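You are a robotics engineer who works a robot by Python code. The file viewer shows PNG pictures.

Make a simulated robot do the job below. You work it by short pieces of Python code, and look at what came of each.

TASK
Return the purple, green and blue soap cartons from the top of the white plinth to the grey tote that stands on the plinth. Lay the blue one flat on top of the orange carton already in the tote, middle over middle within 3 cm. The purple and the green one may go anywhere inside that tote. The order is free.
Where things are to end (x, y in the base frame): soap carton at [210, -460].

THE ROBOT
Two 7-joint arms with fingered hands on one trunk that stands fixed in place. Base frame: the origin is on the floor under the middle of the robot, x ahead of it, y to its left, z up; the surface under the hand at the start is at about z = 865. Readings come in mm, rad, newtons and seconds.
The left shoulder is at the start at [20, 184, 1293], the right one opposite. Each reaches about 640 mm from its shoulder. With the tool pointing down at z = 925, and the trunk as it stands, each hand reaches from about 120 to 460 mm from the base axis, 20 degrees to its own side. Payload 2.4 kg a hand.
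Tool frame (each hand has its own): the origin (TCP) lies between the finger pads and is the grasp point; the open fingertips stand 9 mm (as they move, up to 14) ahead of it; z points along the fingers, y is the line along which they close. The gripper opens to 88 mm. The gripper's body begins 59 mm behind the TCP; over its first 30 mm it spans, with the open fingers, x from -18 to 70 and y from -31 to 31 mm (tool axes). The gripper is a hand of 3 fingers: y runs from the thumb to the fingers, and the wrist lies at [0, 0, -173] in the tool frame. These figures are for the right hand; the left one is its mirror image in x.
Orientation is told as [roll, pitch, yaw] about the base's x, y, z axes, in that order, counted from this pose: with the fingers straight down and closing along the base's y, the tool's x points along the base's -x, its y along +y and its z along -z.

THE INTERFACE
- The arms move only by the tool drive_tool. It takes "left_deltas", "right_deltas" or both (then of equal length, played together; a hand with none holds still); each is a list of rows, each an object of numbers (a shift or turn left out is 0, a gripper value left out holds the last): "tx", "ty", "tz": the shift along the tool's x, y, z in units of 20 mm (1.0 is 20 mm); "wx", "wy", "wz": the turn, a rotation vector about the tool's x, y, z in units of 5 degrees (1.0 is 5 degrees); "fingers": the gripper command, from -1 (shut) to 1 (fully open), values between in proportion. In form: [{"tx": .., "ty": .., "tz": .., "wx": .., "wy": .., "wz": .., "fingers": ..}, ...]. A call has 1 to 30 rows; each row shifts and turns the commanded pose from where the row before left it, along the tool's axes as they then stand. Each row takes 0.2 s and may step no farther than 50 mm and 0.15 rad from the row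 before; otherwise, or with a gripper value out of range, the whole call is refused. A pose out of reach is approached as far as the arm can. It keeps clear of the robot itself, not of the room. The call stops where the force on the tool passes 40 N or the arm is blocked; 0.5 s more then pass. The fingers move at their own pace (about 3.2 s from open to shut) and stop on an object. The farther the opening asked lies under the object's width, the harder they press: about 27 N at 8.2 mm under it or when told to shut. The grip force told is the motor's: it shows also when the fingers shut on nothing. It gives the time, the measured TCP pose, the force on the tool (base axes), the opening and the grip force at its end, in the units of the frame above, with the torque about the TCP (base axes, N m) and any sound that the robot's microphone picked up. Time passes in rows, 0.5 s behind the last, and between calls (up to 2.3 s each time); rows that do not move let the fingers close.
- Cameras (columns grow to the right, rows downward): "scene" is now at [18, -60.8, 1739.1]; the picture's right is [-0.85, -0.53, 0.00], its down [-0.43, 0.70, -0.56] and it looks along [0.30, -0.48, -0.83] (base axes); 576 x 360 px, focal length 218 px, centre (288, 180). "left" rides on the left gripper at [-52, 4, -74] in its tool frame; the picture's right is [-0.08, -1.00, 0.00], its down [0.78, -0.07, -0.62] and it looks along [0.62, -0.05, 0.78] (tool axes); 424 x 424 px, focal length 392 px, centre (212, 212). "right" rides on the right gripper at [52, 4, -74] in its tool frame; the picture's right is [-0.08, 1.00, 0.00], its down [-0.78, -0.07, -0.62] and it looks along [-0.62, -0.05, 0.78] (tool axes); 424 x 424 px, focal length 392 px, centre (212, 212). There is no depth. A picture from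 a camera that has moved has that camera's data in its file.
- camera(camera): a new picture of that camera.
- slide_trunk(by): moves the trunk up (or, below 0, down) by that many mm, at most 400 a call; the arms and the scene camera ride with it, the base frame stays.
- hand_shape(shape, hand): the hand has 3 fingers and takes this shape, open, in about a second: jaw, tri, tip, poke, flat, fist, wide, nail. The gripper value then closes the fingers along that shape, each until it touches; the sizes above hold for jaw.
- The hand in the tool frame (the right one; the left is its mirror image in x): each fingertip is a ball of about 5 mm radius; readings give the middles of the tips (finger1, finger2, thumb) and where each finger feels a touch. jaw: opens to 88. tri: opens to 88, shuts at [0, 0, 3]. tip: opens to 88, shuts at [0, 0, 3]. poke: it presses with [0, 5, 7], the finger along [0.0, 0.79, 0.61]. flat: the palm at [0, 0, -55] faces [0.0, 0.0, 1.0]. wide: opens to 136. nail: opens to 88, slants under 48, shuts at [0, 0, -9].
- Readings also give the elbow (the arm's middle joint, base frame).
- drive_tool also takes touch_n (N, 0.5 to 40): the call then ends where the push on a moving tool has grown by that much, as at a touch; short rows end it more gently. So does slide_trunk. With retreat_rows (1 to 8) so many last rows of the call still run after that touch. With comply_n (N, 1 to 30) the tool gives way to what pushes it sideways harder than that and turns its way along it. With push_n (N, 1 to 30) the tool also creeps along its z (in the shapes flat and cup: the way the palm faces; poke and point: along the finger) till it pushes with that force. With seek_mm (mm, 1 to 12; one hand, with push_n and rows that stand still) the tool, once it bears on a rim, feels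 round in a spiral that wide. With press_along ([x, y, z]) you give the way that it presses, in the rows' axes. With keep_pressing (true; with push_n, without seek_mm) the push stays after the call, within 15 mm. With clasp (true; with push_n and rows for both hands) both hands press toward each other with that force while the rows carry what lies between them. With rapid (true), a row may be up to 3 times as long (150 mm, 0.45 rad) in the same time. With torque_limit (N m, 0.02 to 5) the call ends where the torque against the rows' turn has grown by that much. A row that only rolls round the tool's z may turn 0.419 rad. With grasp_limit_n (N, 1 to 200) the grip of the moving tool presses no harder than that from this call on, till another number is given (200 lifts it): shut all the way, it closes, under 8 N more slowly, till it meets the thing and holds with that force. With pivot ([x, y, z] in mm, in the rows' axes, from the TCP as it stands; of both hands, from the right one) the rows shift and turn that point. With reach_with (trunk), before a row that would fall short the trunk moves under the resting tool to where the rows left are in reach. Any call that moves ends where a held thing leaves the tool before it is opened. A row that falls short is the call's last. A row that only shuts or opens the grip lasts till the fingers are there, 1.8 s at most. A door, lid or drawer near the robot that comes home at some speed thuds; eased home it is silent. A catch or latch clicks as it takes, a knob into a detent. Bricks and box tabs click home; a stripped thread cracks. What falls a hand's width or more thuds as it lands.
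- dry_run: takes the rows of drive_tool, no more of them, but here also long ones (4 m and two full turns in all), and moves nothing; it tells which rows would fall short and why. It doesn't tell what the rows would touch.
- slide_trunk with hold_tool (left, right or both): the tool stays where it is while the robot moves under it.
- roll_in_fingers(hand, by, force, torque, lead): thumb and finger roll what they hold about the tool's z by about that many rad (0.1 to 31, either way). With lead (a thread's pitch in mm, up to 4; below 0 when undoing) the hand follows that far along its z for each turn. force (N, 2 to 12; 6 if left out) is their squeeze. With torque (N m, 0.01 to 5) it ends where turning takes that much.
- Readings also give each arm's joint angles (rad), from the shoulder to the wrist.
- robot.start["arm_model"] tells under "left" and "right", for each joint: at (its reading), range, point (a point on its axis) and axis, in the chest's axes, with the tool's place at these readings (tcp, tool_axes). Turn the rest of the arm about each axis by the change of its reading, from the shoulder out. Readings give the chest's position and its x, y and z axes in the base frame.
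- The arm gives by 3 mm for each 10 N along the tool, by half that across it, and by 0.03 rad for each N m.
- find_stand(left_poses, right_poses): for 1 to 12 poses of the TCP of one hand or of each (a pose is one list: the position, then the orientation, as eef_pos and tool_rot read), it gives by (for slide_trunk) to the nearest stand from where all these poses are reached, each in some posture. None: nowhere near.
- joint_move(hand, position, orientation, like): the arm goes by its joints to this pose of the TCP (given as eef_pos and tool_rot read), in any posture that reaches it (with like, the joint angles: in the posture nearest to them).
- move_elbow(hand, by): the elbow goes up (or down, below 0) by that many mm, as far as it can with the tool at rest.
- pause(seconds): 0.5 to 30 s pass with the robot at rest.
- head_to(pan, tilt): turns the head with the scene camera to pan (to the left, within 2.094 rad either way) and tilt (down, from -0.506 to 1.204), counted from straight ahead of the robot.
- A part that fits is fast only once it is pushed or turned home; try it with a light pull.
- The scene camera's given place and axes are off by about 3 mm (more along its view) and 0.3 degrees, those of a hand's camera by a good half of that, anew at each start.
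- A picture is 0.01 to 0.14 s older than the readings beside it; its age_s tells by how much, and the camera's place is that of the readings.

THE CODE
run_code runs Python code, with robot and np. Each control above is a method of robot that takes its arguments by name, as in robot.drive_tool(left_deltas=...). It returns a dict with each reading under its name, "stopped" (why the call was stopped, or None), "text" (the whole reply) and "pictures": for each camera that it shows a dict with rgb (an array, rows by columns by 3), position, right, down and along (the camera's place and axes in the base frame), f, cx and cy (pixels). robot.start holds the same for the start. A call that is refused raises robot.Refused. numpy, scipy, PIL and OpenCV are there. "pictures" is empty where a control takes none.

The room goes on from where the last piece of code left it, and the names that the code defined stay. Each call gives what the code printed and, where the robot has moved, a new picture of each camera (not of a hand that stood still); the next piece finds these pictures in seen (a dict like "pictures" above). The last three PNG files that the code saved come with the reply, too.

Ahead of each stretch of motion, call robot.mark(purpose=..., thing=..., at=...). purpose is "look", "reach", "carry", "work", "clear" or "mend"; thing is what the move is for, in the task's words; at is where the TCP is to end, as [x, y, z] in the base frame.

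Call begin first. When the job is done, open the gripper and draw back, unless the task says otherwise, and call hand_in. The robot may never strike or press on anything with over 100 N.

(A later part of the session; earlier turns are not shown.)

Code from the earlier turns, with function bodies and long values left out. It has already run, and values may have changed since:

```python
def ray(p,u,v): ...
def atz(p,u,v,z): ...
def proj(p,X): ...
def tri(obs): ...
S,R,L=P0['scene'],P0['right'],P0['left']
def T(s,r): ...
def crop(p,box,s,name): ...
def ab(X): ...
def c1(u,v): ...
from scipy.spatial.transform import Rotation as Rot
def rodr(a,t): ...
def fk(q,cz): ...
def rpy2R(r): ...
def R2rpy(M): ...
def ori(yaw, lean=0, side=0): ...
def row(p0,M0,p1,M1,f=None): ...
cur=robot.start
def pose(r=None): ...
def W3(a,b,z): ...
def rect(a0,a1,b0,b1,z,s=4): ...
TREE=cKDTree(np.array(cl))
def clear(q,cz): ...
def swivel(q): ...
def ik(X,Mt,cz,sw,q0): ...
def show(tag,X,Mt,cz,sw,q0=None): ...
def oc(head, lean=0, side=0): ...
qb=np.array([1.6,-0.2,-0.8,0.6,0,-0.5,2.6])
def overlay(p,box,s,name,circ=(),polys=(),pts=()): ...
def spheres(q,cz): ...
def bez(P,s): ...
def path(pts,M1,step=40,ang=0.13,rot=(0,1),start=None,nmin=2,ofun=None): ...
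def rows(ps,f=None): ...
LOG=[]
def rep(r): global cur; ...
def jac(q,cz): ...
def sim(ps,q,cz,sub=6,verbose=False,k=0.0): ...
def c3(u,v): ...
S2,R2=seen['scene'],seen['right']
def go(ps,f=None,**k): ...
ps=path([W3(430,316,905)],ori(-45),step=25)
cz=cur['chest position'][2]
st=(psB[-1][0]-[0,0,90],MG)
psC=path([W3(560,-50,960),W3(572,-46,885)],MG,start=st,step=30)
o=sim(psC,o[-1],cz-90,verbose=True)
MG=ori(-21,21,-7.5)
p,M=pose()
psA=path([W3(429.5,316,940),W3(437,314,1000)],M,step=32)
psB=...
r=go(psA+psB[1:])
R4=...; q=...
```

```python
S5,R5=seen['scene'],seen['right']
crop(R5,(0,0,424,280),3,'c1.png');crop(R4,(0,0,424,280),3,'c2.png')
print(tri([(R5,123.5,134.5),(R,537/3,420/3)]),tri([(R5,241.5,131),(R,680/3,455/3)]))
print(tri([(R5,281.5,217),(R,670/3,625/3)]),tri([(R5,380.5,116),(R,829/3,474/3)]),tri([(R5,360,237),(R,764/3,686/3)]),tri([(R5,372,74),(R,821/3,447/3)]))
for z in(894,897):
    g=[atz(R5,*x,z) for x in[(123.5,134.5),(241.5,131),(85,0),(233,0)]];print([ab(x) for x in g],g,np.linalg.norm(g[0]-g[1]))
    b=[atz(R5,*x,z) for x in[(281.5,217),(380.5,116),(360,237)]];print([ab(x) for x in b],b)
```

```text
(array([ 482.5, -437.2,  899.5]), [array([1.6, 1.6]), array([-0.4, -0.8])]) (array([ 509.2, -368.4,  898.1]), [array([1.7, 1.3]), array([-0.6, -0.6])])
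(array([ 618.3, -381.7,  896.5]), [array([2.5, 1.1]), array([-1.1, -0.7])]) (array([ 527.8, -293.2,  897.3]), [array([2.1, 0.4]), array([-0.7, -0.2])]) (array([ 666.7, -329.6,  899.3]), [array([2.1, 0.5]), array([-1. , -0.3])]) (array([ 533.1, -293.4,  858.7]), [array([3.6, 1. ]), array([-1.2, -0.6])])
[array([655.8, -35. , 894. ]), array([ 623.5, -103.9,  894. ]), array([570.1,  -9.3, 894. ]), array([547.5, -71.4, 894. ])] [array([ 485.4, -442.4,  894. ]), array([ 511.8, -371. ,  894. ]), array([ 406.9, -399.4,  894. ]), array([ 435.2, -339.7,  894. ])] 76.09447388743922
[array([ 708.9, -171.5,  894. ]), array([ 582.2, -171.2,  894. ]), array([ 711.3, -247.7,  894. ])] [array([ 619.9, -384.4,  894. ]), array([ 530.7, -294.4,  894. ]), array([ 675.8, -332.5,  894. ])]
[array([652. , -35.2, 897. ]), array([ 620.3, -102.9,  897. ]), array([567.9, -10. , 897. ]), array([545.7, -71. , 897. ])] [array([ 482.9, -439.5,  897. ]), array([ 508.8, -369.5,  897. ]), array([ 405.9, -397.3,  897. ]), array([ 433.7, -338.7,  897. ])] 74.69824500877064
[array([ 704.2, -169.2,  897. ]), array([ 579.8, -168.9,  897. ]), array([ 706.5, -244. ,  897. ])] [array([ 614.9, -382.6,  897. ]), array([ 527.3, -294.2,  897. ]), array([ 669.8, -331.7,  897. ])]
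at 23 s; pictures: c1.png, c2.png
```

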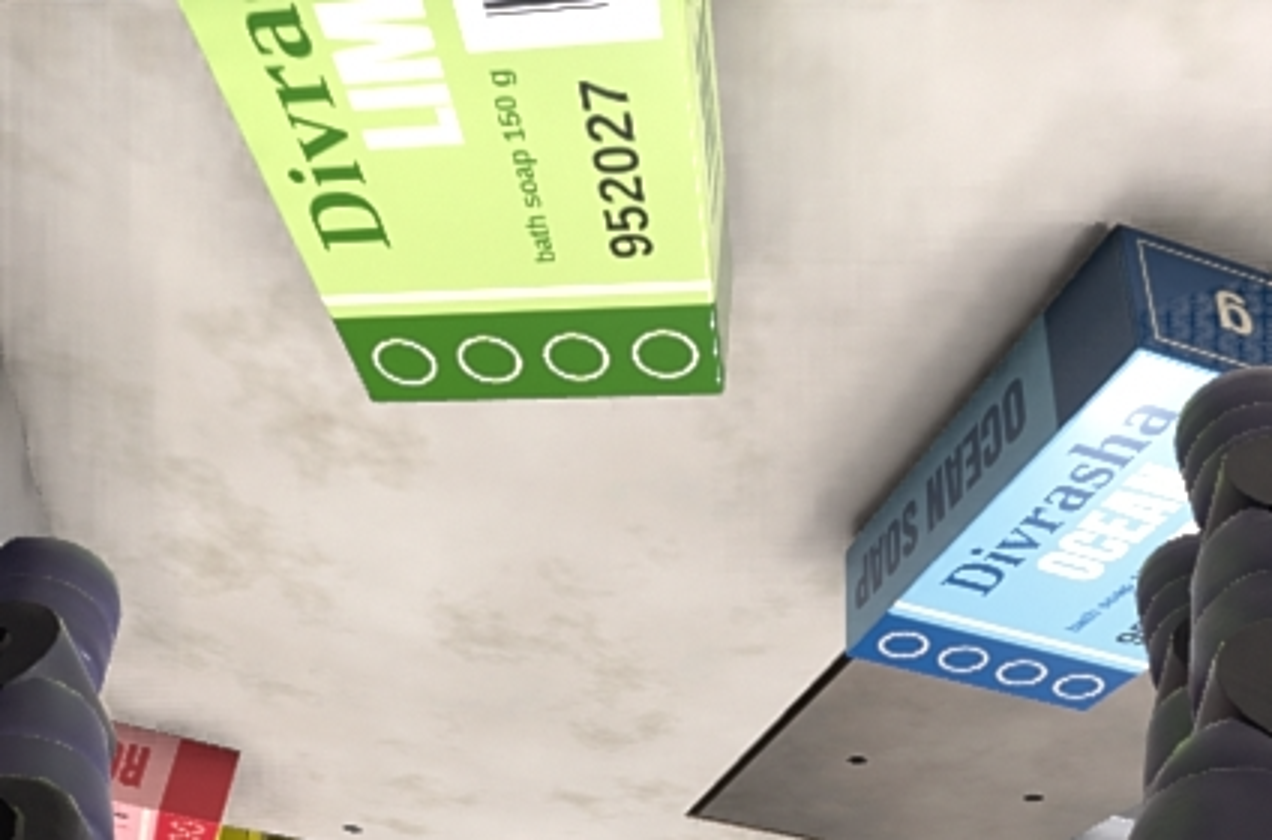

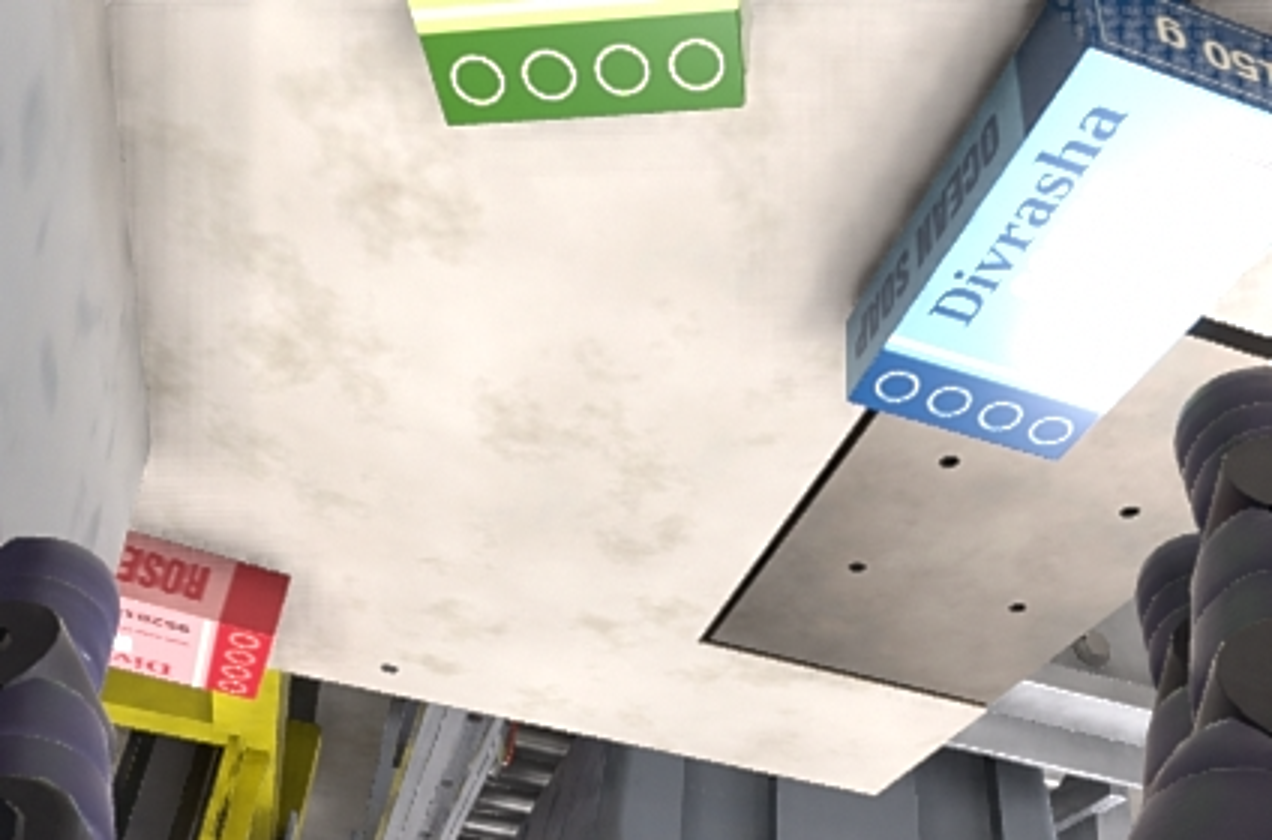

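```python
pp,MM=pose(LOG[2])
print('purple edges in tool',[MM.T@(atz(R2,u/3,v/3,897)-pp) for u,v in[(331,1147),(0,462),(1105,880),(1262,0)]])
h=np.radians(-20.5);G=np.array([437.8,-382,886.])-4*np.array([np.cos(h),np.sin(h),0]);g=ab(G);print(g)
ps=path([W3(560,-62,965),W3(g[0]-3,g[1]-2,925),G],MG,step=26)
o=sim(ps,cur['right_joint angles'],cur['chest position'][2],verbose=True)
if min(min(clear(q,cur['chest position'][2]).values()) for q in o)>20:
    robot.mark(purpose='reach',thing='green soap carton',at=G.round().tolist())
    r=go(ps,f=1)
```

```text
purple edges in tool [array([-57.5, -35.5, -13.6]), array([ 21.2, -35.9, -13.5]), array([-22.8,  35.3, -13.3]), array([ 39.8,  32.5, -13.2])]
[575.8 -41.8 886. ]
1 [531.5 -65.7 999.1] err 0.0 [2.0, -0.2, -0.72, 1.53, -2.0, 0.54, 0.91] sw -41 [121, 146, 74, 57, 58, 52]
2 [544.5 -62.1 980.2] err 0.0 [1.93, -0.14, -0.72, 1.44, -1.99, 0.52, 0.91] sw -41 [118, 128, 62, 45, 53, 58]
3 [555.7 -57.2 960.4] err 0.0 [1.85, -0.08, -0.72, 1.35, -1.99, 0.51, 0.91] sw -41 [107, 110, 52, 35, 48, 63]
4 [564.5 -51.7 939.6] err 0.0 [1.78, -0.03, -0.71, 1.26, -1.98, 0.5, 0.91] sw -42 [94, 91, 46, 28, 42, 59]
5 [570.9 -46.4 917.8] err 0.0 [1.7, 0.01, -0.7, 1.18, -1.98, 0.48, 0.92] sw -42 [81, 72, 41, 23, 41, 56]
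6 [574.9 -42.6 895.2] err 0.0 [1.61, 0.05, -0.7, 1.08, -1.97, 0.47, 0.94] sw -43 [65, 52, 37, 25, 48, 53]
7 [575.8 -41.8 886. ] err 0.0 [1.58, 0.06, -0.7, 1.04, -1.97, 0.47, 0.95] sw -44 [59, 44, 36, 29, 53, 53]
t 24.8 stopped None pos [431.6, -379.8, 885.7] ab [573.5 -40.6 885.7] rot [ -7.4 -21.1 -21.3]
 F [0.4, 0.6, 0.9] Mo [0.0, -0.01, -0.01] open 86.9 grip 0.1 tips [[8.8, 50.3, 2.9], [-8.8, 49.2, 3.7], [0.5, -50.3, 1.6]]
 q [1.585, 0.051, -0.698, 1.079, -1.927, 0.463, 0.911] cz 1200.7 sw -44 {'upper': 61, 'elbow': 47, 'fore': 35, 'wrist': 27, 'hand': 52, 'cam': 52}
  {'right_touch': [[8.0, 35.6, -22.9], None, None], "right joints allow a turn about the tool's z of": [2.094, -4.363]}
at 25 s; pictures: scene, right
```

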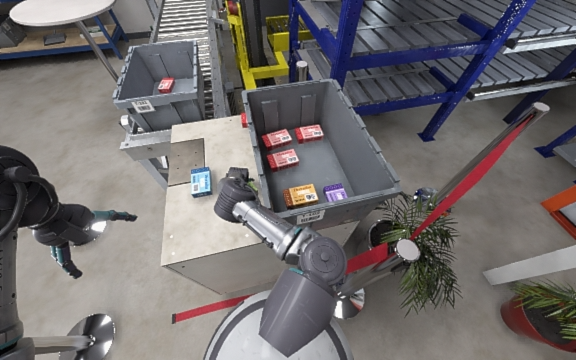

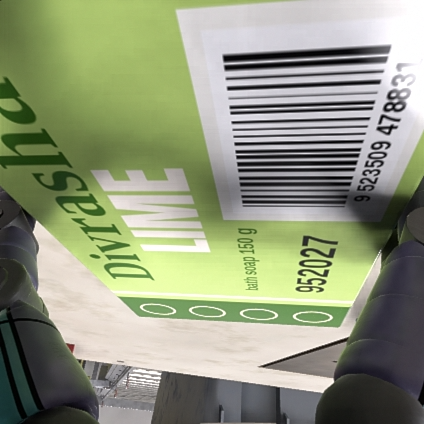

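```python
R6=seen['right']
rep(robot.drive_tool(right_deltas=[dict(fingers=-1)]))
crop(S5,(240,100,410,230),7,'c1.png')
```

```text
t 26.3 stopped None pos [431.4, -380.2, 886.2] ab [573.6 -40.2 886.2] rot [ -7.3 -21.  -21.3]
 F [-0.7, -0.9, 0.7] Mo [0.05, -0.05, -0.03] open 74.5 grip 27.2 tips [[8.4, 42.8, 4.8], [-8.1, 41.7, 3.9], [0.5, -38.4, 2.2]]
 q [1.587, 0.052, -0.696, 1.08, -1.925, 0.463, 0.906] cz 1200.7 sw -43 {'upper': 61, 'elbow': 47, 'fore': 35, 'wrist': 27, 'hand': 51, 'cam': 52}
  {'left_mean force': [0.15, 0.08, 0.0], 'right_mean force': [0.15, 0.12, 0.34], 'right_touch': [[7.5, 36.1, -23.0], [-7.2, 40.0, 3.8], [0.0, -35.8, -11.1]], "right joints allow a turn about the tool's z of": [2.094, -4.363]}
at 26 s; pictures: scene, right, c1.png
```

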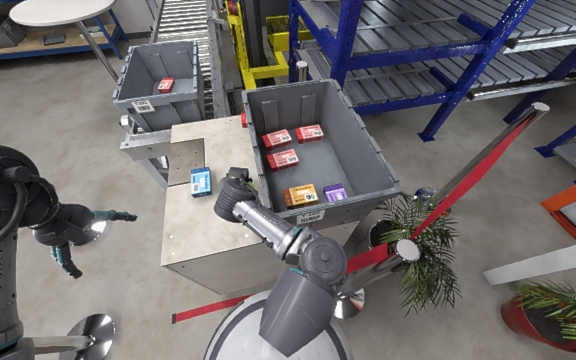

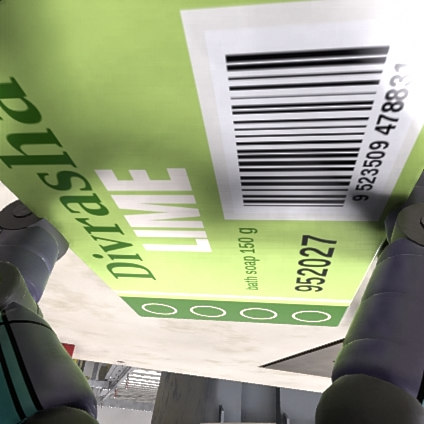

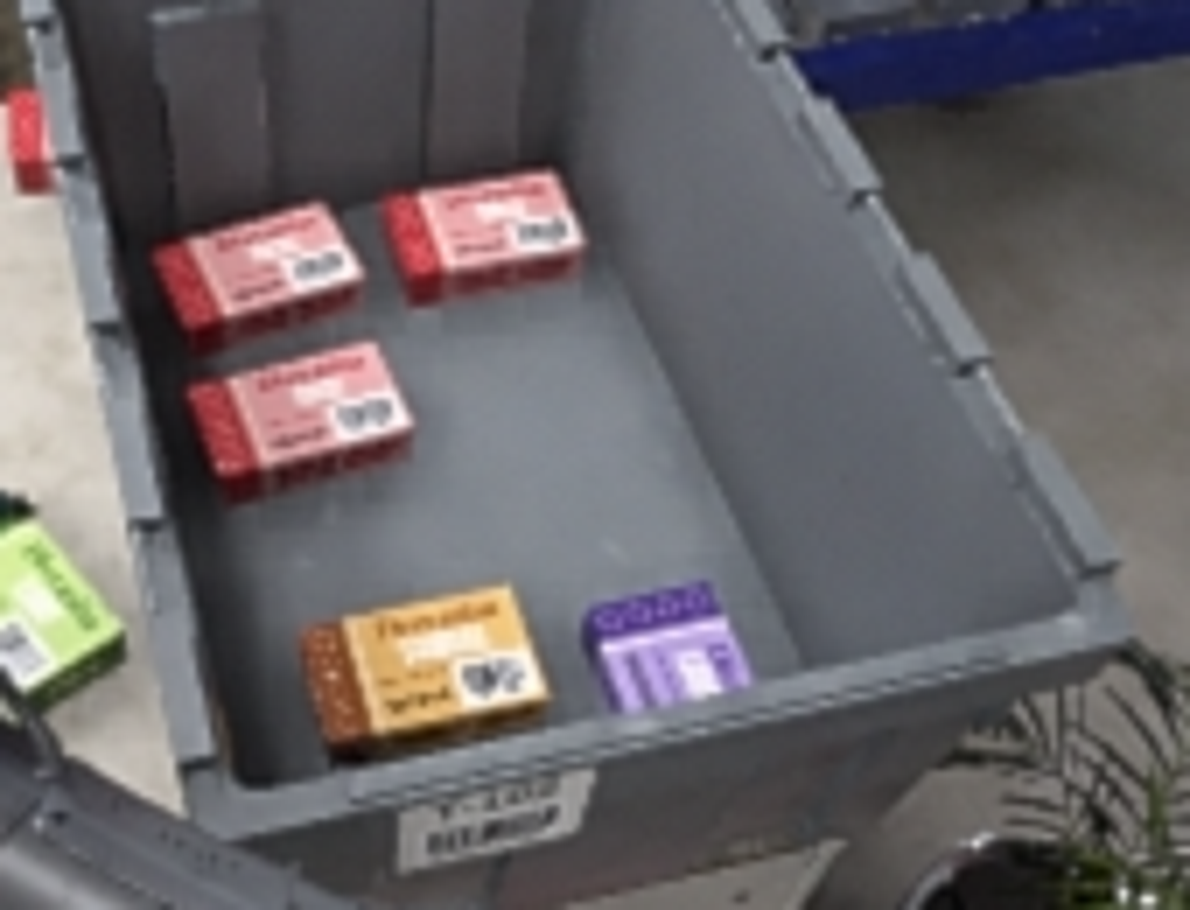

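```python
R7=seen['right'];GP=pose()
robot.mark(purpose='carry',thing='green soap carton',at=W3(572,292,890).round().tolist())
ps=path([W3(572,-42,915),W3(562,-62,950)],MG,step=25)
r=go(ps)
MG2=Rot.from_euler('z',-26,degrees=True).as_matrix()@MG
ps2=path([W3(552,-80,1100),W3(550,-85,1230),W3(540,0,1195),W3(550,280,1215),W3(550,285,1120)],MG2,step=42,rot=(0.15,0.9))
ps3=path([W3(552,288,1020),W3(570,292,950),W3(572,292,912)],MG2,start=ps2[-1],step=36)
ps4=path([W3(572,292,888)],MG2,start=ps3[-1],step=36)
o=sim(ps2+ps3[1:]+ps4[1:],cur['right_joint angles'],cur['chest position'][2],verbose=True)
```

```text
t 27.6 stopped None pos [438.5, -357.4, 948.9] ab [562.4 -61.3 948.9] rot [ -7.3 -21.  -20.8]
 F [-0.5, -0.3, -1.3] Mo [-0.03, 0.03, 0.05] open 73.7 grip 26.3 tips [[8.4, 42.8, 4.8], [-8.1, 41.7, 3.9], [0.5, -38.4, 2.2]]
 q [1.782, -0.082, -0.759, 1.269, -1.957, 0.548, 0.93] cz 1200.7 sw -45 {'upper': 98, 'elbow': 97, 'fore': 55, 'wrist': 37, 'hand': 52, 'cam': 68}
  {'right_touch': [[7.7, 36.9, -22.7], [-7.8, 39.6, 3.8], [-0.3, -36.1, -11.2]], "right joints allow a turn about the tool's z of": [2.094, -4.363]}
1 [560.9 -63.9 971.4] err 0.0 [1.84, -0.11, -0.78, 1.31, -1.98, 0.59, 0.95] sw -45 [107, 109, 61, 43, 54, 64]
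2 [ 558.4  -67.9 1012.4] err 0.0 [1.93, -0.16, -0.83, 1.35, -2.03, 0.67, 0.98] sw -47 [118, 130, 82, 66, 60, 49]
3 [ 556.   -69.6 1053.5] err 0.0 [2.02, -0.2, -0.89, 1.37, -2.08, 0.77, 1.02] sw -49 [121, 148, 112, 97, 64, 50]
4 [ 553.7  -66.9 1094.6] err 0.0 [2.09, -0.23, -0.95, 1.36, -2.14, 0.88, 1.1] sw -51 [123, 163, 145, 132, 79, 63]
5 [ 551.3  -55.2 1133.8] err 0.0 [2.16, -0.23, -1.02, 1.35, -2.19, 0.99, 1.16] sw -53 [125, 175, 176, 164, 98, 85]
6 [ 549.1  -29.  1165.2] err 0.0 [2.23, -0.22, -1.08, 1.36, -2.24, 1.06, 1.17] sw -53 [126, 186, 198, 188, 112, 103]
7 [ 547.7    7.9 1183.1] err 0.0 [2.29, -0.18, -1.13, 1.41, -2.27, 1.07, 1.13] sw -52 [126, 195, 210, 200, 120, 114]
8 [ 547.    48.3 1191. ] err 0.0 [2.34, -0.13, -1.17, 1.46, -2.29, 1.06, 1.07] sw -50 [126, 200, 216, 208, 126, 120]
9 [ 546.8   89.5 1193.1] err 0.0 [2.37, -0.06, -1.21, 1.5, -2.31, 1.04, 1.0] sw -47 [126, 204, 220, 212, 132, 126]
10 [ 547.   130.7 1191.3] err 0.0 [2.41, 0.03, -1.26, 1.51, -2.33, 1.01, 0.93] sw -44 [126, 207, 226, 217, 144, 137]
11 [ 547.4  171.6 1186.2] err 0.0 [2.43, 0.12, -1.3, 1.51, -2.34, 0.98, 0.87] sw -41 [125, 209, 231, 224, 161, 154]
12 [ 548.1  211.9 1177.4] err 0.0 [2.46, 0.23, -1.33, 1.48, -2.35, 0.96, 0.82] sw -38 [125, 207, 234, 234, 181, 174]
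13 [ 549.   250.3 1162.8] err 0.0 [2.47, 0.35, -1.36, 1.44, -2.35, 0.92, 0.78] sw -36 [123, 201, 228, 233, 187, 167]
14 [ 549.9  280.7 1135.8] err 0.0 [2.47, 0.47, -1.35, 1.42, -2.33, 0.85, 0.72] sw -33 [121, 192, 214, 205, 147, 149]
15 [ 550.  285. 1120.] err 0.0 [2.46, 0.5, -1.33, 1.43, -2.32, 0.8, 0.69] sw -32 [120, 187, 204, 191, 134, 138]
16 [ 550.6  285.6 1100.7] err 0.0 [2.45, 0.53, -1.29, 1.45, -2.29, 0.74, 0.67] sw -31 [119, 182, 190, 176, 125, 130]
17 [ 552.7  286.8 1065.5] err 0.0 [2.41, 0.6, -1.21, 1.46, -2.26, 0.64, 0.62] sw -29 [117, 170, 166, 152, 112, 121]
18 [ 556.1  288.1 1030.5] err 0.0 [2.35, 0.68, -1.12, 1.44, -2.23, 0.55, 0.59] sw -26 [115, 154, 145, 132, 107, 118]
19 [560.6 289.5 995.6] err 0.0 [2.27, 0.77, -1.01, 1.38, -2.22, 0.48, 0.57] sw -24 [112, 136, 130, 117, 104, 114]
20 [565.8 290.8 960.9] err 0.0 [2.15, 0.86, -0.89, 1.3, -2.21, 0.42, 0.57] sw -23 [101, 113, 122, 109, 100, 111]
21 [570.8 291.9 926. ] err 0.0 [1.98, 0.93, -0.73, 1.18, -2.21, 0.4, 0.59] sw -23 [86, 87, 110, 106, 97, 98]
22 [572. 292. 912.] err 0.0 [1.9, 0.96, -0.66, 1.13, -2.21, 0.39, 0.6] sw -23 [78, 76, 103, 105, 90, 84]
23 [572.  292.  898.1] err 0.0 [1.81, 0.98, -0.58, 1.08, -2.21, 0.38, 0.61] sw -23 [72, 66, 96, 104, 76, 70]
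24 [572. 292. 888.] err 0.0 [1.75, 0.99, -0.53, 1.04, -2.21, 0.37, 0.61] sw -23 [66, 58, 91, 103, 66, 60]
at 28 s; pictures: scene, right
```

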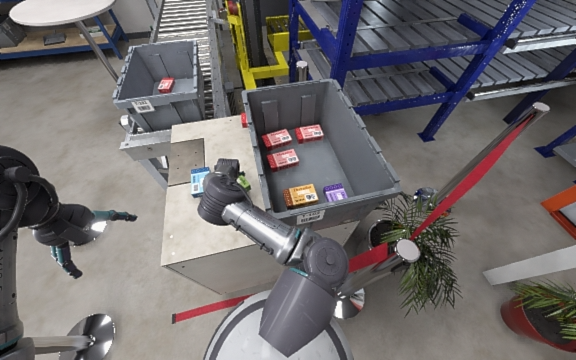

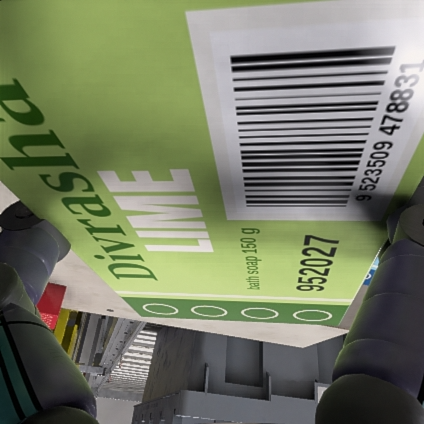

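```python
ps3=path([W3(552,288,1020),W3(571,292,950),W3(573,292,906)],MG2,start=ps2[-1],step=34)
r=go(ps2+ps3[1:])
if r and r['stopped'] is None and abs(r['right_opening']-73.7)<1.5 and r['right_ft_force'][2]<0.5:
    p,M=pose()
    r=rep(robot.drive_tool(right_deltas=[row(p,M,p-[0,0,3],M)]*7,touch_n=3))
```

```text
t 32.8 stopped None pos [197.1, -613.1, 907.4] ab [574.9 290.1 907.4] rot [ -7.6 -21.2 -46.8]
 F [0.2, 0.0, -2.1] Mo [-0.02, 0.01, -0.01] open 73.4 grip 27.2 tips [[8.4, 42.8, 4.8], [-8.1, 41.7, 3.9], [-0.3, -36.5, 2.7]]
 q [1.866, 0.958, -0.632, 1.103, -2.215, 0.386, 0.616] cz 1202.0 sw -23 {'upper': 77, 'elbow': 74, 'fore': 102, 'wrist': 106, 'hand': 88, 'cam': 82}
  {'right_touch': [[8.0, 37.3, -22.1], [-7.7, 40.1, 3.6], [-0.2, -35.5, -11.2]], "right joints allow a turn about the tool's z of": [2.443, -4.014]}
t 34.7 stopped stopped in row 7 (right hand): the force on the tool changed by as much as was asked; the commanded pose now lies on the row's line, as far along as the tool got pos [196.0, -612.9, 891.9] ab [574.  290.8 891.9] rot [ -7.6 -21.1 -46.9]
 F [-0.9, -0.1, -1.4] Mo [-0.03, 0.01, -0.01] open 73.2 grip 26.7 tips [[8.5, 43.6, 3.7], [-8.1, 42.6, 3.7], [-0.3, -36.5, 2.7]]
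 q [1.765, 0.981, -0.541, 1.058, -2.196, 0.368, 0.606] cz 1202.0 sw -23 {'upper': 69, 'elbow': 61, 'fore': 93, 'wrist': 105, 'hand': 70, 'cam': 64}
  {'right_touch': [[7.5, 37.2, -22.1], [-7.7, 40.5, 4.8], [0.6, -36.2, -10.8]], "right joints allow a turn about the tool's z of": [2.443, -4.014], 'stopped in row 7 (right hand)': "the force on the tool changed by as much as was asked; the commanded pose now lies on the row's line, as far along as the tool got"}
at 35 s; pictures: scene, right
```

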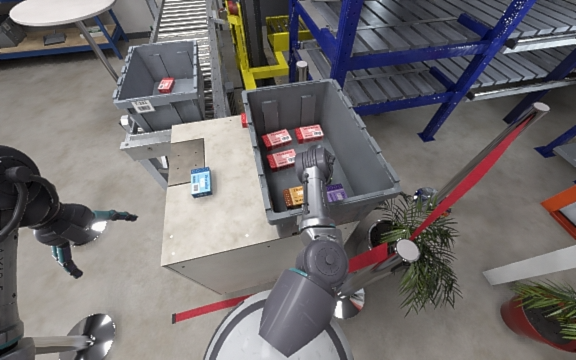

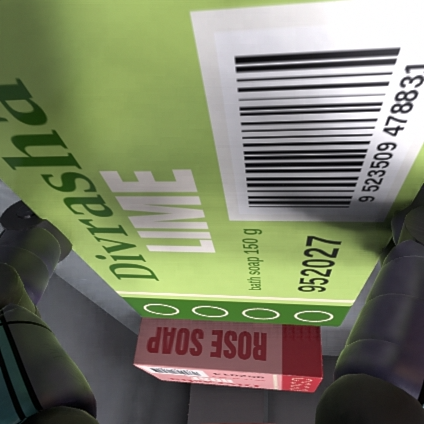

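```python
robot.mark(purpose='clear',thing='green soap carton',at=W3(545,200,1180).round().tolist())
rep(robot.drive_tool(right_deltas=[dict(fingers=1)]))
p,M=pose();q=cur['right_joint angles'];cz=cur['chest position'][2]
psA=path([p-45*M[:,2]*[.6,.6,1],W3(556,286,1000)],M,step=32)
MO=ori(-62,24,0)
psB=path([W3(552,284,1150),W3(548,270,1185),W3(540,190,1190)],MO,start=psA[-1],step=44,rot=(0.2,1))
o=sim(psA+psB[1:],q,cz,verbose=True)
MB=oc(-38,50)
XB=W3(612,-207.5,891);XP=W3(590,-205,962)
CZ=995
qp=show('pre',XP+[0,0,cz-CZ],MB,cz,-58,qb)
def fing(q,cz):
    t,Mx,_,_=fk(q,cz);return int(TREE.query([t+Mx@np.array([0,y,5]) for y in(-50,50)])[0].min()-15)
for s in np.linspace(0,1,11):
    qq=o[-1]+(qp-o[-1])*s;t,Mx,pts,_=fk(qq,cz);print(round(s,1),ab(t),np.round(Mx[:,2],2),min(clear(qq,cz).values()),fing(qq,cz))
for c in np.arange(cz,CZ-1,-23): print(c,clear(qp,c))
psC=path([W3(606,-207,925),XB],MB,start=(XP,MB),step=22)
o2=sim(psC,qp,CZ,verbose=True)
```

```text
t 36.2 stopped None pos [196.4, -612.9, 892.0] ab [574.3 290.5 892. ] rot [ -7.6 -21.1 -46.8]
 F [0.6, -0.1, 0.5] Mo [-0.01, 0.0, 0.03] open 88.1 grip 0.0 tips [[7.9, 49.9, 4.1], [-8.0, 49.8, 3.9], [-0.7, -51.3, 2.3]]
 q [1.763, 0.977, -0.543, 1.056, -2.196, 0.37, 0.607] cz 1202.0 sw -23 {'upper': 69, 'elbow': 61, 'fore': 93, 'wrist': 106, 'hand': 70, 'cam': 64}
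  {'left_mean force': [0.1, -0.31, -0.06], 'right_mean force': [-0.03, 0.49, -0.07], 'right_touch': [[8.0, 34.7, -23.6], None, None], "right joints allow a turn about the tool's z of": [2.443, -4.014]}
1 [571.1 289.3 906.9] err 0.0 [1.88, 0.96, -0.63, 1.13, -2.2, 0.37, 0.59] sw -22 [78, 74, 101, 107, 85, 79]
2 [565.9 287.7 934.1] err 0.0 [2.06, 0.91, -0.77, 1.25, -2.2, 0.36, 0.55] sw -21 [93, 98, 113, 111, 101, 106]
3 [561.5 286.7 961.5] err 0.0 [2.19, 0.85, -0.88, 1.34, -2.2, 0.39, 0.54] sw -21 [104, 119, 125, 113, 104, 115]
4 [557.5 286.1 989. ] err 0.0 [2.28, 0.78, -0.98, 1.41, -2.21, 0.43, 0.54] sw -23 [113, 136, 132, 118, 107, 117]
5 [ 556.  286. 1000.] err 0.0 [2.31, 0.75, -1.02, 1.43, -2.21, 0.45, 0.55] sw -23 [114, 143, 135, 121, 108, 118]
6 [ 555.4  285.6 1022.6] err 0.0 [2.35, 0.69, -1.09, 1.45, -2.22, 0.51, 0.57] sw -25 [116, 153, 144, 130, 110, 120]
7 [ 554.1  283.9 1063.6] err 0.0 [2.4, 0.6, -1.19, 1.47, -2.25, 0.63, 0.62] sw -28 [118, 170, 167, 153, 114, 123]
8 [ 552.4  279.8 1104.4] err 0.0 [2.44, 0.51, -1.28, 1.46, -2.28, 0.75, 0.69] sw -31 [120, 184, 196, 182, 131, 137]
9 [ 549.9  269.6 1144.1] err 0.0 [2.47, 0.42, -1.36, 1.45, -2.3, 0.86, 0.79] sw -34 [123, 197, 218, 216, 160, 156]
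10 [ 546.1  244.7 1175.7] err 0.0 [2.47, 0.31, -1.39, 1.47, -2.3, 0.94, 0.92] sw -37 [125, 207, 234, 238, 198, 171]
11 [ 541.7  206.3 1188.4] err 0.0 [2.45, 0.17, -1.38, 1.54, -2.27, 0.97, 1.04] sw -41 [126, 211, 238, 240, 184, 165]
12 [ 540.  190. 1190.] err 0.0 [2.43, 0.12, -1.37, 1.57, -2.26, 0.97, 1.08] sw -43 [126, 211, 235, 234, 174, 155]
pre cz 1202.0 sw -58 err 0.0 d 443 [1.96, -0.31, -0.99, 0.82, 0.65, -0.69, 2.02] {'upper': 123, 'elbow': 148, 'fore': 195, 'wrist': 235, 'hand': 219, 'cam': 250}
0.0 [ 540.  190. 1190.] [ 0.2 -0.4 -0.9] 126 108
0.1 [ 599.   148.9 1223.4] [ 0.4 -0.5 -0.8] 126 119
0.2 [ 641.2  105.5 1262.2] [ 0.6 -0.6 -0.5] 126 148
0.3 [ 666.8   64.1 1298.7] [ 0.7 -0.7 -0.3] 125 147
0.4 [ 678.7   27.5 1325.9] [ 0.7 -0.7 -0.1] 125 157
0.5 [ 681.3   -4.2 1338.3] [ 0.7 -0.7 -0. ] 124 167
0.6 [ 678.2  -33.5 1332.8] [ 0.6 -0.8 -0. ] 124 174
0.7 [ 670.6  -64.8 1309.1] [ 0.6 -0.8 -0.1] 124 182
0.8 [ 656.4 -102.7 1269.8] [ 0.6 -0.8 -0.2] 123 195
0.9 [ 631.1 -149.7 1220.5] [ 0.6 -0.7 -0.4] 123 164
1.0 [ 590. -205. 1169.] [ 0.6 -0.5 -0.6] 123 175
1202.0 {'upper': 123, 'elbow': 148, 'fore': 195, 'wrist': 235, 'hand': 219, 'cam': 250}
1179.0 {'upper': 110, 'elbow': 131, 'fore': 177, 'wrist': 221, 'hand': 209, 'cam': 237}
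1156.0 {'upper': 98, 'elbow': 114, 'fore': 161, 'wrist': 208, 'hand': 202, 'cam': 226}
1133.0 {'upper': 84, 'elbow': 99, 'fore': 146, 'wrist': 196, 'hand': 196, 'cam': 216}
1110.0 {'upper': 72, 'elbow': 87, 'fore': 132, 'wrist': 187, 'hand': 193, 'cam': 208}
1087.0 {'upper': 64, 'elbow': 74, 'fore': 121, 'wrist': 179, 'hand': 189, 'cam': 203}
1064.0 {'upper': 59, 'elbow': 63, 'fore': 113, 'wrist': 174, 'hand': 186, 'cam': 200}
1041.0 {'upper': 58, 'elbow': 56, 'fore': 108, 'wrist': 171, 'hand': 163, 'cam': 199}
1018.0 {'upper': 58, 'elbow': 54, 'fore': 106, 'wrist': 170, 'hand': 140, 'cam': 191}
995.0 {'upper': 61, 'elbow': 54, 'fore': 106, 'wrist': 170, 'hand': 117, 'cam': 168}
1 [ 594.  -205.5  952.4] err 0.0 [1.93, -0.29, -0.99, 0.79, 0.65, -0.68, 2.04] sw -58 [60, 52, 106, 160, 108, 159]
2 [ 600.6 -206.3  934.8] err 0.0 [1.87, -0.27, -1.0, 0.75, 0.64, -0.66, 2.06] sw -58 [58, 51, 106, 142, 90, 141]
3 [ 606.1 -206.9  916.7] err 0.0 [1.82, -0.24, -1.01, 0.7, 0.64, -0.65, 2.09] sw -59 [57, 51, 108, 124, 72, 123]
4 [ 610.6 -207.4  898.4] err 0.0 [1.76, -0.21, -1.03, 0.64, 0.63, -0.63, 2.13] sw -60 [57, 53, 110, 106, 54, 105]
5 [ 612.  -207.5  891. ] err 0.0 [1.74, -0.21, -1.04, 0.62, 0.63, -0.63, 2.15] sw -60 [58, 55, 110, 98, 46, 97]
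at 36 s; pictures: scene, right
```

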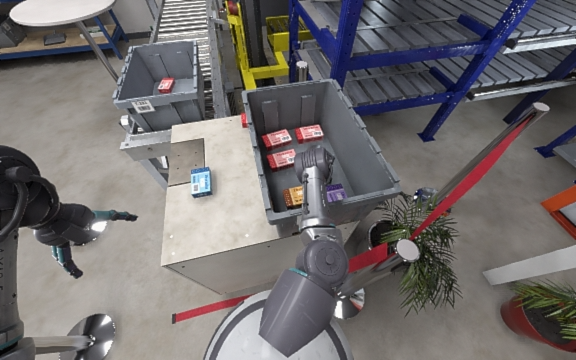

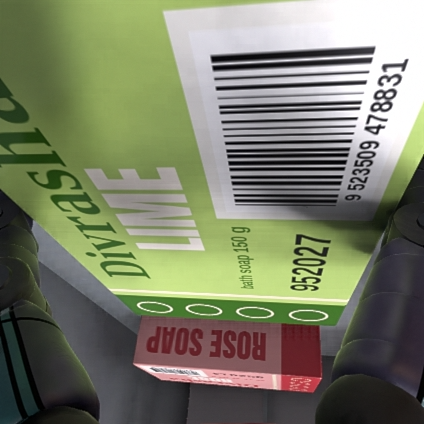

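```python
MO=ori(-72,36,-8)
psB=path([W3(552,284,1120),W3(556,270,1165),W3(570,180,1170)],MO,start=psA[-1],step=44,rot=(0.1,1))
o=sim(psA+psB[1:],q,cz);print(np.round(o[-1],2).tolist(),min(min(clear(x,cz).values()) for x in o))
XP=W3(596,-206,955)
qp=show('pre',XP+[0,0,cz-CZ],MB,cz,-55,qb)
for s in np.linspace(0,1,6):
    qq=o[-1]+(qp-o[-1])*s;t,Mx,pts,_=fk(qq,cz);print(round(s,1),ab(t),min(clear(qq,cz).values()),fing(qq,cz))
o2=sim(path([W3(608,-207,925),XB],MB,start=(XP,MB),step=22),qp,CZ)
psL=path([W3(604,-204,945)],MB,start=(XB,MB),step=22);o3=sim(psL,o2[-1],CZ)
CB=W3(642.5,-207.5,891);OC=W3(475,175,0)
for turn,CZ2 in((90,1215),(80,1215)):
    Rz=Rot.from_euler('z',turn,degrees=True).as_matrix();MP=Rz@MB
    XE=OC+Rz@(XB-CB);XE[2]=891+5+38;print('turn',turn,ab(XE))
    st=(psL[-1][0]+[0,0,CZ2-CZ],MB)
    e=ab(XE)
    psD=path([W3(570,-150,1195),W3(500,0,1190),W3(e[0],e[1],1200),W3(e[0],e[1],1110)],MP,start=st,step=36,ang=0.11,rot=(0,0.9))
    psE=path([XE],MP,start=psD[-1],step=36)
    o4=sim(psD+psE[1:],o3[-1],CZ2,verbose=(turn==90));print(clear(o4[-1],CZ2),swivel(o4[-1]))
```

```text
[2.16, 0.01, -1.38, 1.58, -2.18, 0.76, 1.4] 74
pre cz 1202.0 sw -55 err 0.0 d 447 [1.94, -0.27, -0.94, 0.76, 0.57, -0.69, 2.07] {'upper': 121, 'elbow': 142, 'fore': 189, 'wrist': 232, 'hand': 217, 'cam': 247}
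0.0 [ 570.  180. 1170.] 100 92
0.2 [ 656.2   82.4 1218.9] 92 98
0.4 [ 686.1    2.5 1267.7] 121 98
0.6 [ 682.3  -53.3 1276. ] 121 136
0.8 [ 657.5 -113.9 1231.5] 121 165
1.0 [ 596. -206. 1162.] 121 174
turn 90 [475.  205.5 934. ]
1 [ 599.3 -196.2 1168.8] err 0.0 [2.0, -0.26, -0.85, 0.89, 0.6, -0.57, 1.92] sw -50 [131, 162, 204, 222, 208, 242]
2 [ 589.7 -179.  1174.5] err 0.0 [2.18, -0.23, -0.64, 1.16, 0.64, -0.39, 1.62] sw -37 [134, 192, 215, 203, 190, 230]
3 [ 579.1 -158.  1179.1] err 0.0 [2.36, -0.11, -0.44, 1.37, 0.61, -0.24, 1.35] sw -22 [134, 217, 199, 184, 171, 214]
4 [ 568.  -133.5 1182.7] err 0.0 [2.52, 0.07, -0.29, 1.54, 0.53, -0.13, 1.15] sw -7 [134, 238, 182, 167, 150, 197]
5 [ 556.6 -106.1 1185.3] err 0.0 [2.66, 0.25, -0.22, 1.68, 0.41, -0.07, 0.99] sw 7 [134, 249, 170, 155, 130, 181]
6 [ 545.2  -76.2 1187.1] err 0.0 [2.8, 0.42, -0.23, 1.79, 0.3, -0.08, 0.86] sw 18 [134, 249, 164, 150, 114, 166]
7 [ 534.2  -44.4 1187.9] err 0.0 [2.95, 0.56, -0.3, 1.87, 0.19, -0.14, 0.73] sw 27 [134, 242, 164, 151, 103, 156]
8 [ 523.7  -11.7 1187.9] err 59.9 [2.97, 0.66, -0.44, 1.92, 0.17, -0.26, 0.55] sw 28 [134, 227, 133, 122, 52, 99]
9 [ 514.1   21.3 1186.9] err 76.1 [2.97, 0.59, -0.65, 1.92, 0.55, -0.47, 0.05] sw 20 [134, 236, 142, 132, 49, 87]
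10 [ 505.3   54.5 1184.7] err 12.6 [2.97, 0.45, -0.87, 1.85, 0.95, -0.84, -0.38] sw 8 [134, 259, 193, 179, 103, 144]
11 [ 497.3   87.  1181.1] err 1.9 [2.97, 0.48, -1.01, 1.77, 0.92, -1.06, -0.5] sw 6 [134, 255, 201, 183, 127, 163]
12 [ 490.5  117.6 1175.8] err 0.8 [2.97, 0.55, -1.1, 1.66, 0.84, -1.22, -0.57] sw 5 [134, 245, 200, 184, 146, 173]
13 [ 484.9  145.4 1168.6] err 0.3 [2.97, 0.64, -1.16, 1.54, 0.76, -1.36, -0.64] sw 5 [134, 230, 193, 178, 163, 183]
14 [ 480.6  169.2 1159. ] err 0.0 [2.97, 0.74, -1.19, 1.4, 0.67, -1.47, -0.7] sw 5 [133, 213, 171, 155, 159, 193]
15 [ 477.5  187.9 1146.7] err 0.0 [2.95, 0.85, -1.19, 1.26, 0.6, -1.58, -0.76] sw 6 [131, 193, 151, 135, 145, 189]
16 [ 475.2  203.6 1123.6] err 0.0 [2.93, 0.94, -1.19, 1.18, 0.55, -1.61, -0.82] sw 6 [129, 173, 123, 108, 117, 175]
17 [ 475.   205.5 1110. ] err 0.0 [2.92, 0.98, -1.19, 1.18, 0.55, -1.58, -0.84] sw 6 [128, 165, 111, 95, 106, 167]
18 [ 475.   205.5 1090.4] err 0.0 [2.9, 1.03, -1.17, 1.18, 0.54, -1.54, -0.86] sw 6 [127, 154, 95, 80, 93, 157]
19 [ 475.   205.5 1054.9] err 0.0 [2.86, 1.12, -1.11, 1.15, 0.51, -1.48, -0.89] sw 8 [124, 132, 70, 55, 74, 144]
20 [ 475.   205.5 1019.3] err 0.0 [2.8, 1.24, -1.02, 1.09, 0.47, -1.42, -0.9] sw 11 [116, 105, 54, 40, 65, 139]
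21 [475.  205.5 983.8] err 0.0 [2.75, 1.38, -0.88, 1.0, 0.36, -1.38, -0.87] sw 17 [97, 71, 51, 38, 64, 138]
22 [475.  205.5 948.2] err 0.0 [2.77, 1.58, -0.68, 0.86, 0.09, -1.36, -0.78] sw 32 [64, 27, 45, 35, 61, 136]
23 [475.  205.5 934. ] err 0.0 [2.86, 1.67, -0.64, 0.78, -0.06, -1.38, -0.74] sw 40 [45, 5, 27, 34, 60, 135]
{'upper': 45, 'elbow': 5, 'fore': 27, 'wrist': 34, 'hand': 60, 'cam': 135} 40.13292935743112
turn 80 [469.7 205.  934. ]
{'upper': 80, 'elbow': 46, 'fore': 46, 'wrist': 35, 'hand': 60, 'cam': 125} 17.43208559964022
at 36 s; pictures: none, as the robot has not moved
```

```python
robot.mark(purpose='clear',thing='green soap carton',at=psB[-1][0].round().tolist())
r=go(psA+psB[1:])
if r and r['stopped'] is None:
    robot.mark(purpose='reach',thing='blue soap carton',at=XB.round().tolist())
    try:
        r=rep(robot.joint_move(hand='right',position=(XP+[0,0,cz-CZ]).tolist(),orientation=R2rpy(MB).tolist(),like=qp.tolist()))
        qq=np.array(cur['right_joint angles'])
        for c in np.arange(1110,CZ-1,-23): print(c,clear(qq,c))
    except robot.Refused as e: print('refused',e)
```

```text
t 39.8 stopped None pos [271.2, -531.2, 1169.1] ab [ 568.7  179.9 1169.1] rot [ -8.4 -36.1 -71.8]
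 F [0.1, -0.6, -0.2] Mo [0.0, -0.01, 0.01] open 88.1 grip 0.2 tips [[8.0, 50.0, 3.9], [-8.0, 49.8, 3.9], [0.2, -49.9, 3.4]]
 q [2.157, 0.002, -1.379, 1.588, -2.176, 0.756, 1.4] cz 1203.2 sw -59 {'upper': 123, 'elbow': 167, 'fore': 182, 'wrist': 174, 'hand': 132, 'cam': 100}
  {"right joints allow a turn about the tool's z of": [1.745, -4.712]}
t 43.1 stopped None pos [565.3, -280.1, 1162.5] ab [ 596.4 -205.8 1162.5] rot [  0.   50.2 142. ]
 F [0.5, -0.7, 0.1] Mo [0.04, 0.01, 0.01] open 88.1 grip 0.0 tips [[8.0, 50.0, 3.9], [-8.0, 49.8, 3.9], [0.2, -49.9, 3.4]]
 q [1.96, -0.267, -0.901, 0.775, 0.524, -0.672, 2.086] cz 1201.6 sw -53 {'upper': 122, 'elbow': 144, 'fore': 191, 'wrist': 232, 'hand': 217, 'cam': 247}
1110 {'upper': 68, 'elbow': 81, 'fore': 128, 'wrist': 186, 'hand': 193, 'cam': 208}
1087 {'upper': 58, 'elbow': 67, 'fore': 117, 'wrist': 179, 'hand': 189, 'cam': 203}
1064 {'upper': 53, 'elbow': 56, 'fore': 108, 'wrist': 174, 'hand': 180, 'cam': 200}
1041 {'upper': 52, 'elbow': 49, 'fore': 103, 'wrist': 172, 'hand': 157, 'cam': 200}
1018 {'upper': 52, 'elbow': 47, 'fore': 102, 'wrist': 172, 'hand': 134, 'cam': 185}
995 {'upper': 55, 'elbow': 47, 'fore': 102, 'wrist': 163, 'hand': 111, 'cam': 162}
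at 43 s; pictures: scene, right
```

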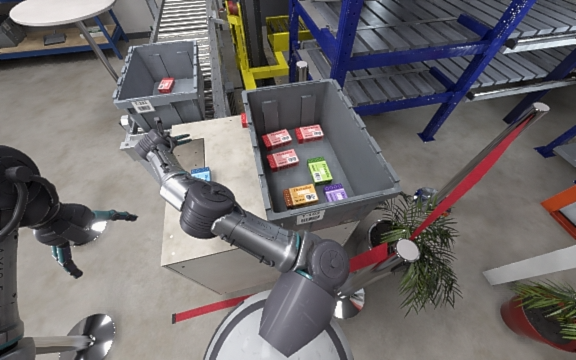

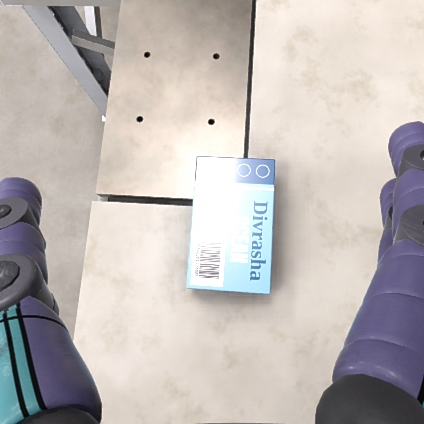

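```python
S8,R8=seen['scene'],seen['right']
o1,d1=ray(L,820/3,0);_,d2=ray(L,1130/3,600/3);nL=np.cross(d1,d2)
for u,v in[(560,952),(720,912),(1050,805),(1130,773)]:
    o_,d_=ray(S,u/3,v/3);t=((o1-o_)@nL)/(d_@nL);print('belt',o_+t*d_,ab(o_+t*d_))
print('post top',tri([(S,395,258.5),(S8,407,249.5)]))
print('belt end',tri([(S,179,319),(S8,173,318)]))
b=[atz(R8,*x,898) for x in[(196,156.5),(275.5,159),(270.5,293),(186.5,288.5)]];print([ab(x) for x in b],ab(np.mean(b,0)))
crop(S8,(160,200,460,360),5,'c1.png');crop(S8,(250,110,400,230),8,'c2.png')
```

```text
belt [ 947.4  404.7 -891.3] [ 377.1 -958.7 -891.3]
belt [ 436.5    5.5 -297.4] [ 302.6 -314.7 -297.4]
belt [-107.9 -412.5  658.1] [218.  366.4 658.1]
belt [-165.7 -455.5  821.7] [208.  437.9 821.7]
post top (array([-180.8, -407.8, 1001.6]), [array([-0.3, -0.3]), array([0.3, 0.4])])
belt end (array([649.3, 268.9,  54.7]), [array([ 0.1, -0.2]), array([-0.1,  0.3])])
[array([ 695.2, -246.6,  898. ]), array([ 696.7, -171.9,  898. ]), array([ 574. , -170.8,  898. ]), array([ 572.3, -244.6,  898. ])] [ 634.6 -208.5  898. ]
at 43 s; pictures: c1.png, c2.png
```

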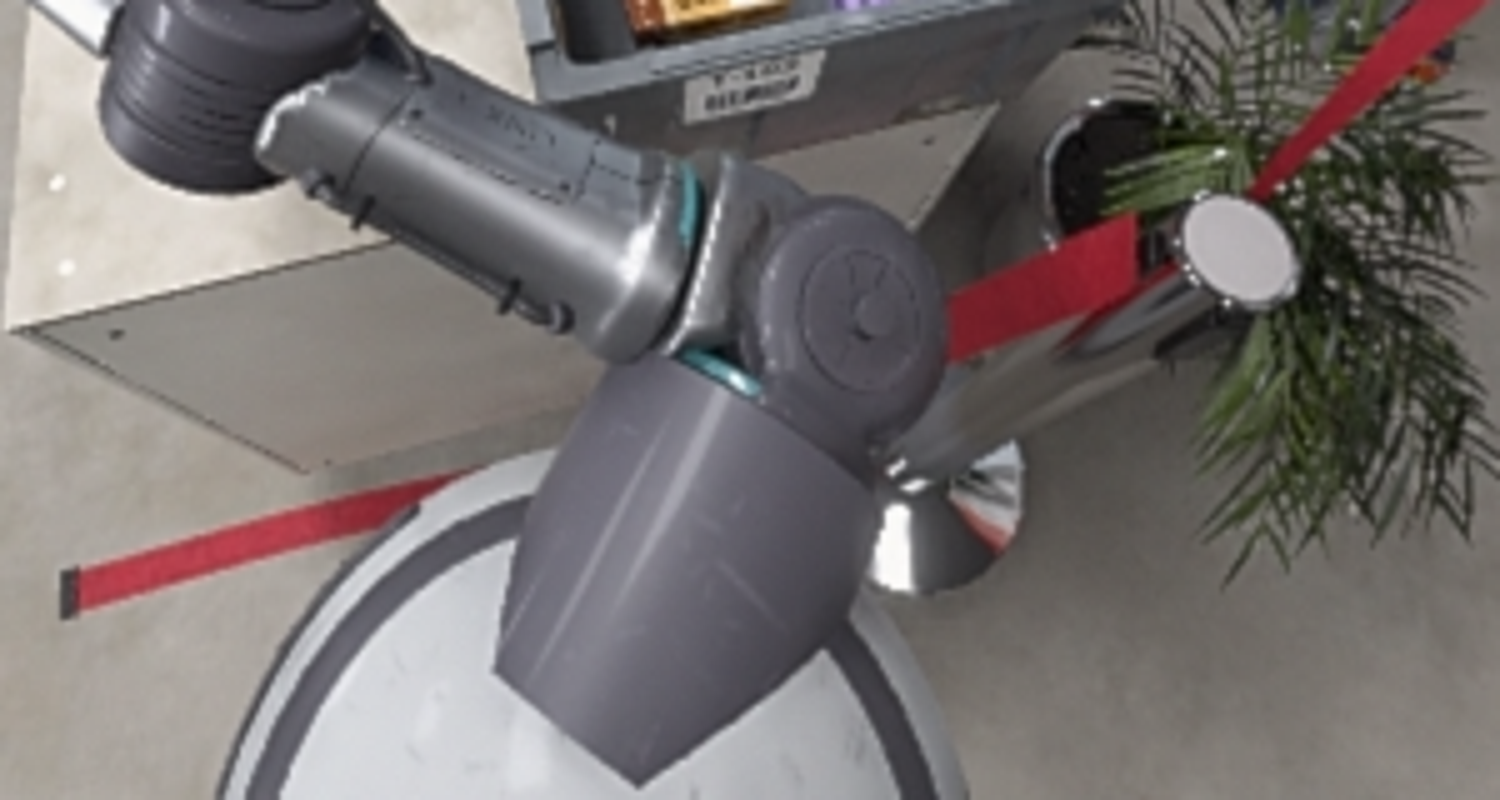

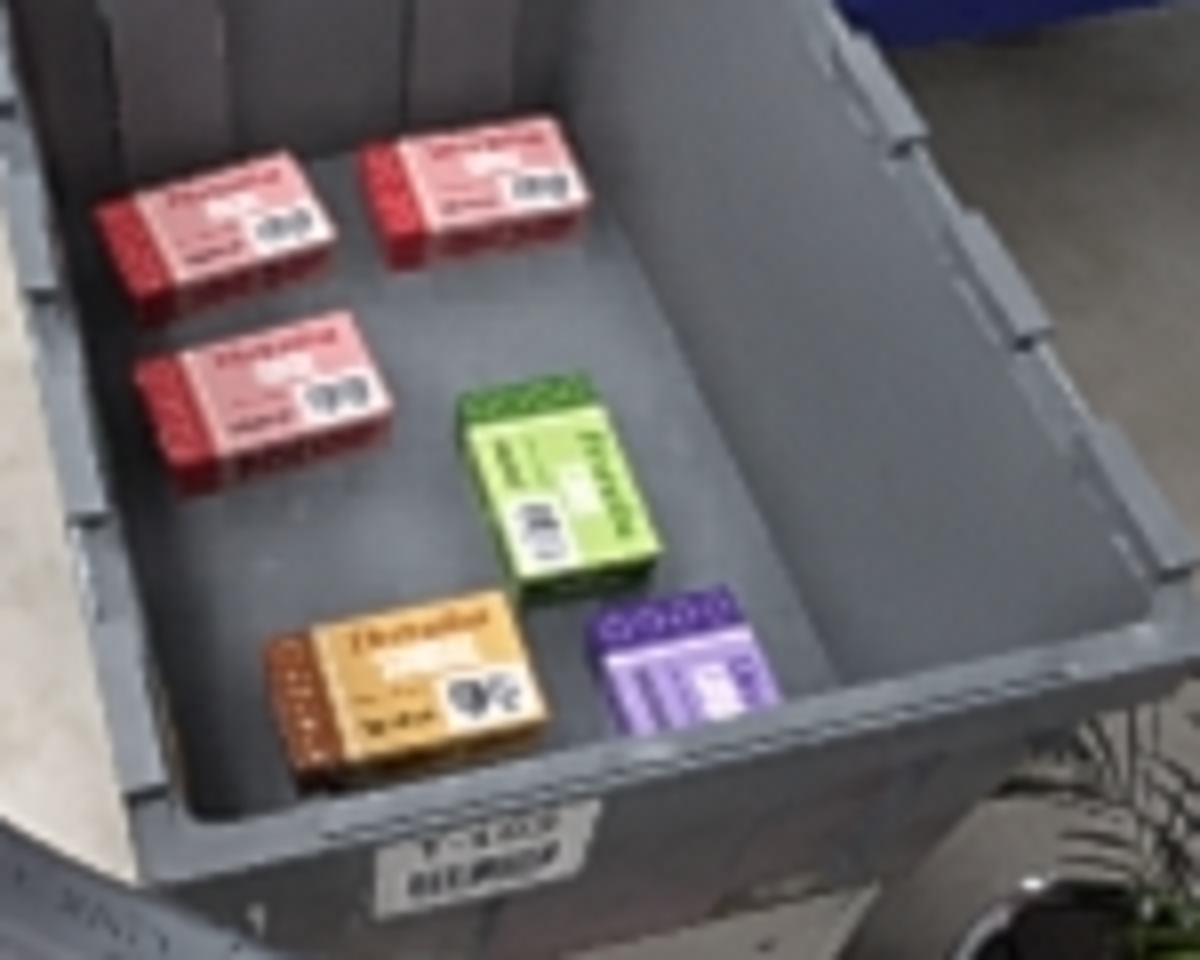

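```python
rep(robot.slide_trunk(by=-206))
```

```text
t 46.2 stopped None pos [565.7, -281.0, 956.3] ab [ 597.3 -205.5  956.3] rot [ -0.1  50.2 142.1]
 F [-0.1, -0.1, -0.2] Mo [-0.03, 0.02, 0.01] open 88.1 grip 0.1 tips [[8.0, 50.0, 3.9], [-8.0, 49.8, 3.9], [0.2, -49.9, 3.4]]
 q [1.95, -0.269, -0.929, 0.768, 0.555, -0.679, 2.073] cz 994.7 sw -54 {'upper': 55, 'elbow': 47, 'fore': 102, 'wrist': 163, 'hand': 111, 'cam': 162}
at 46 s; pictures: scene, right, left
```

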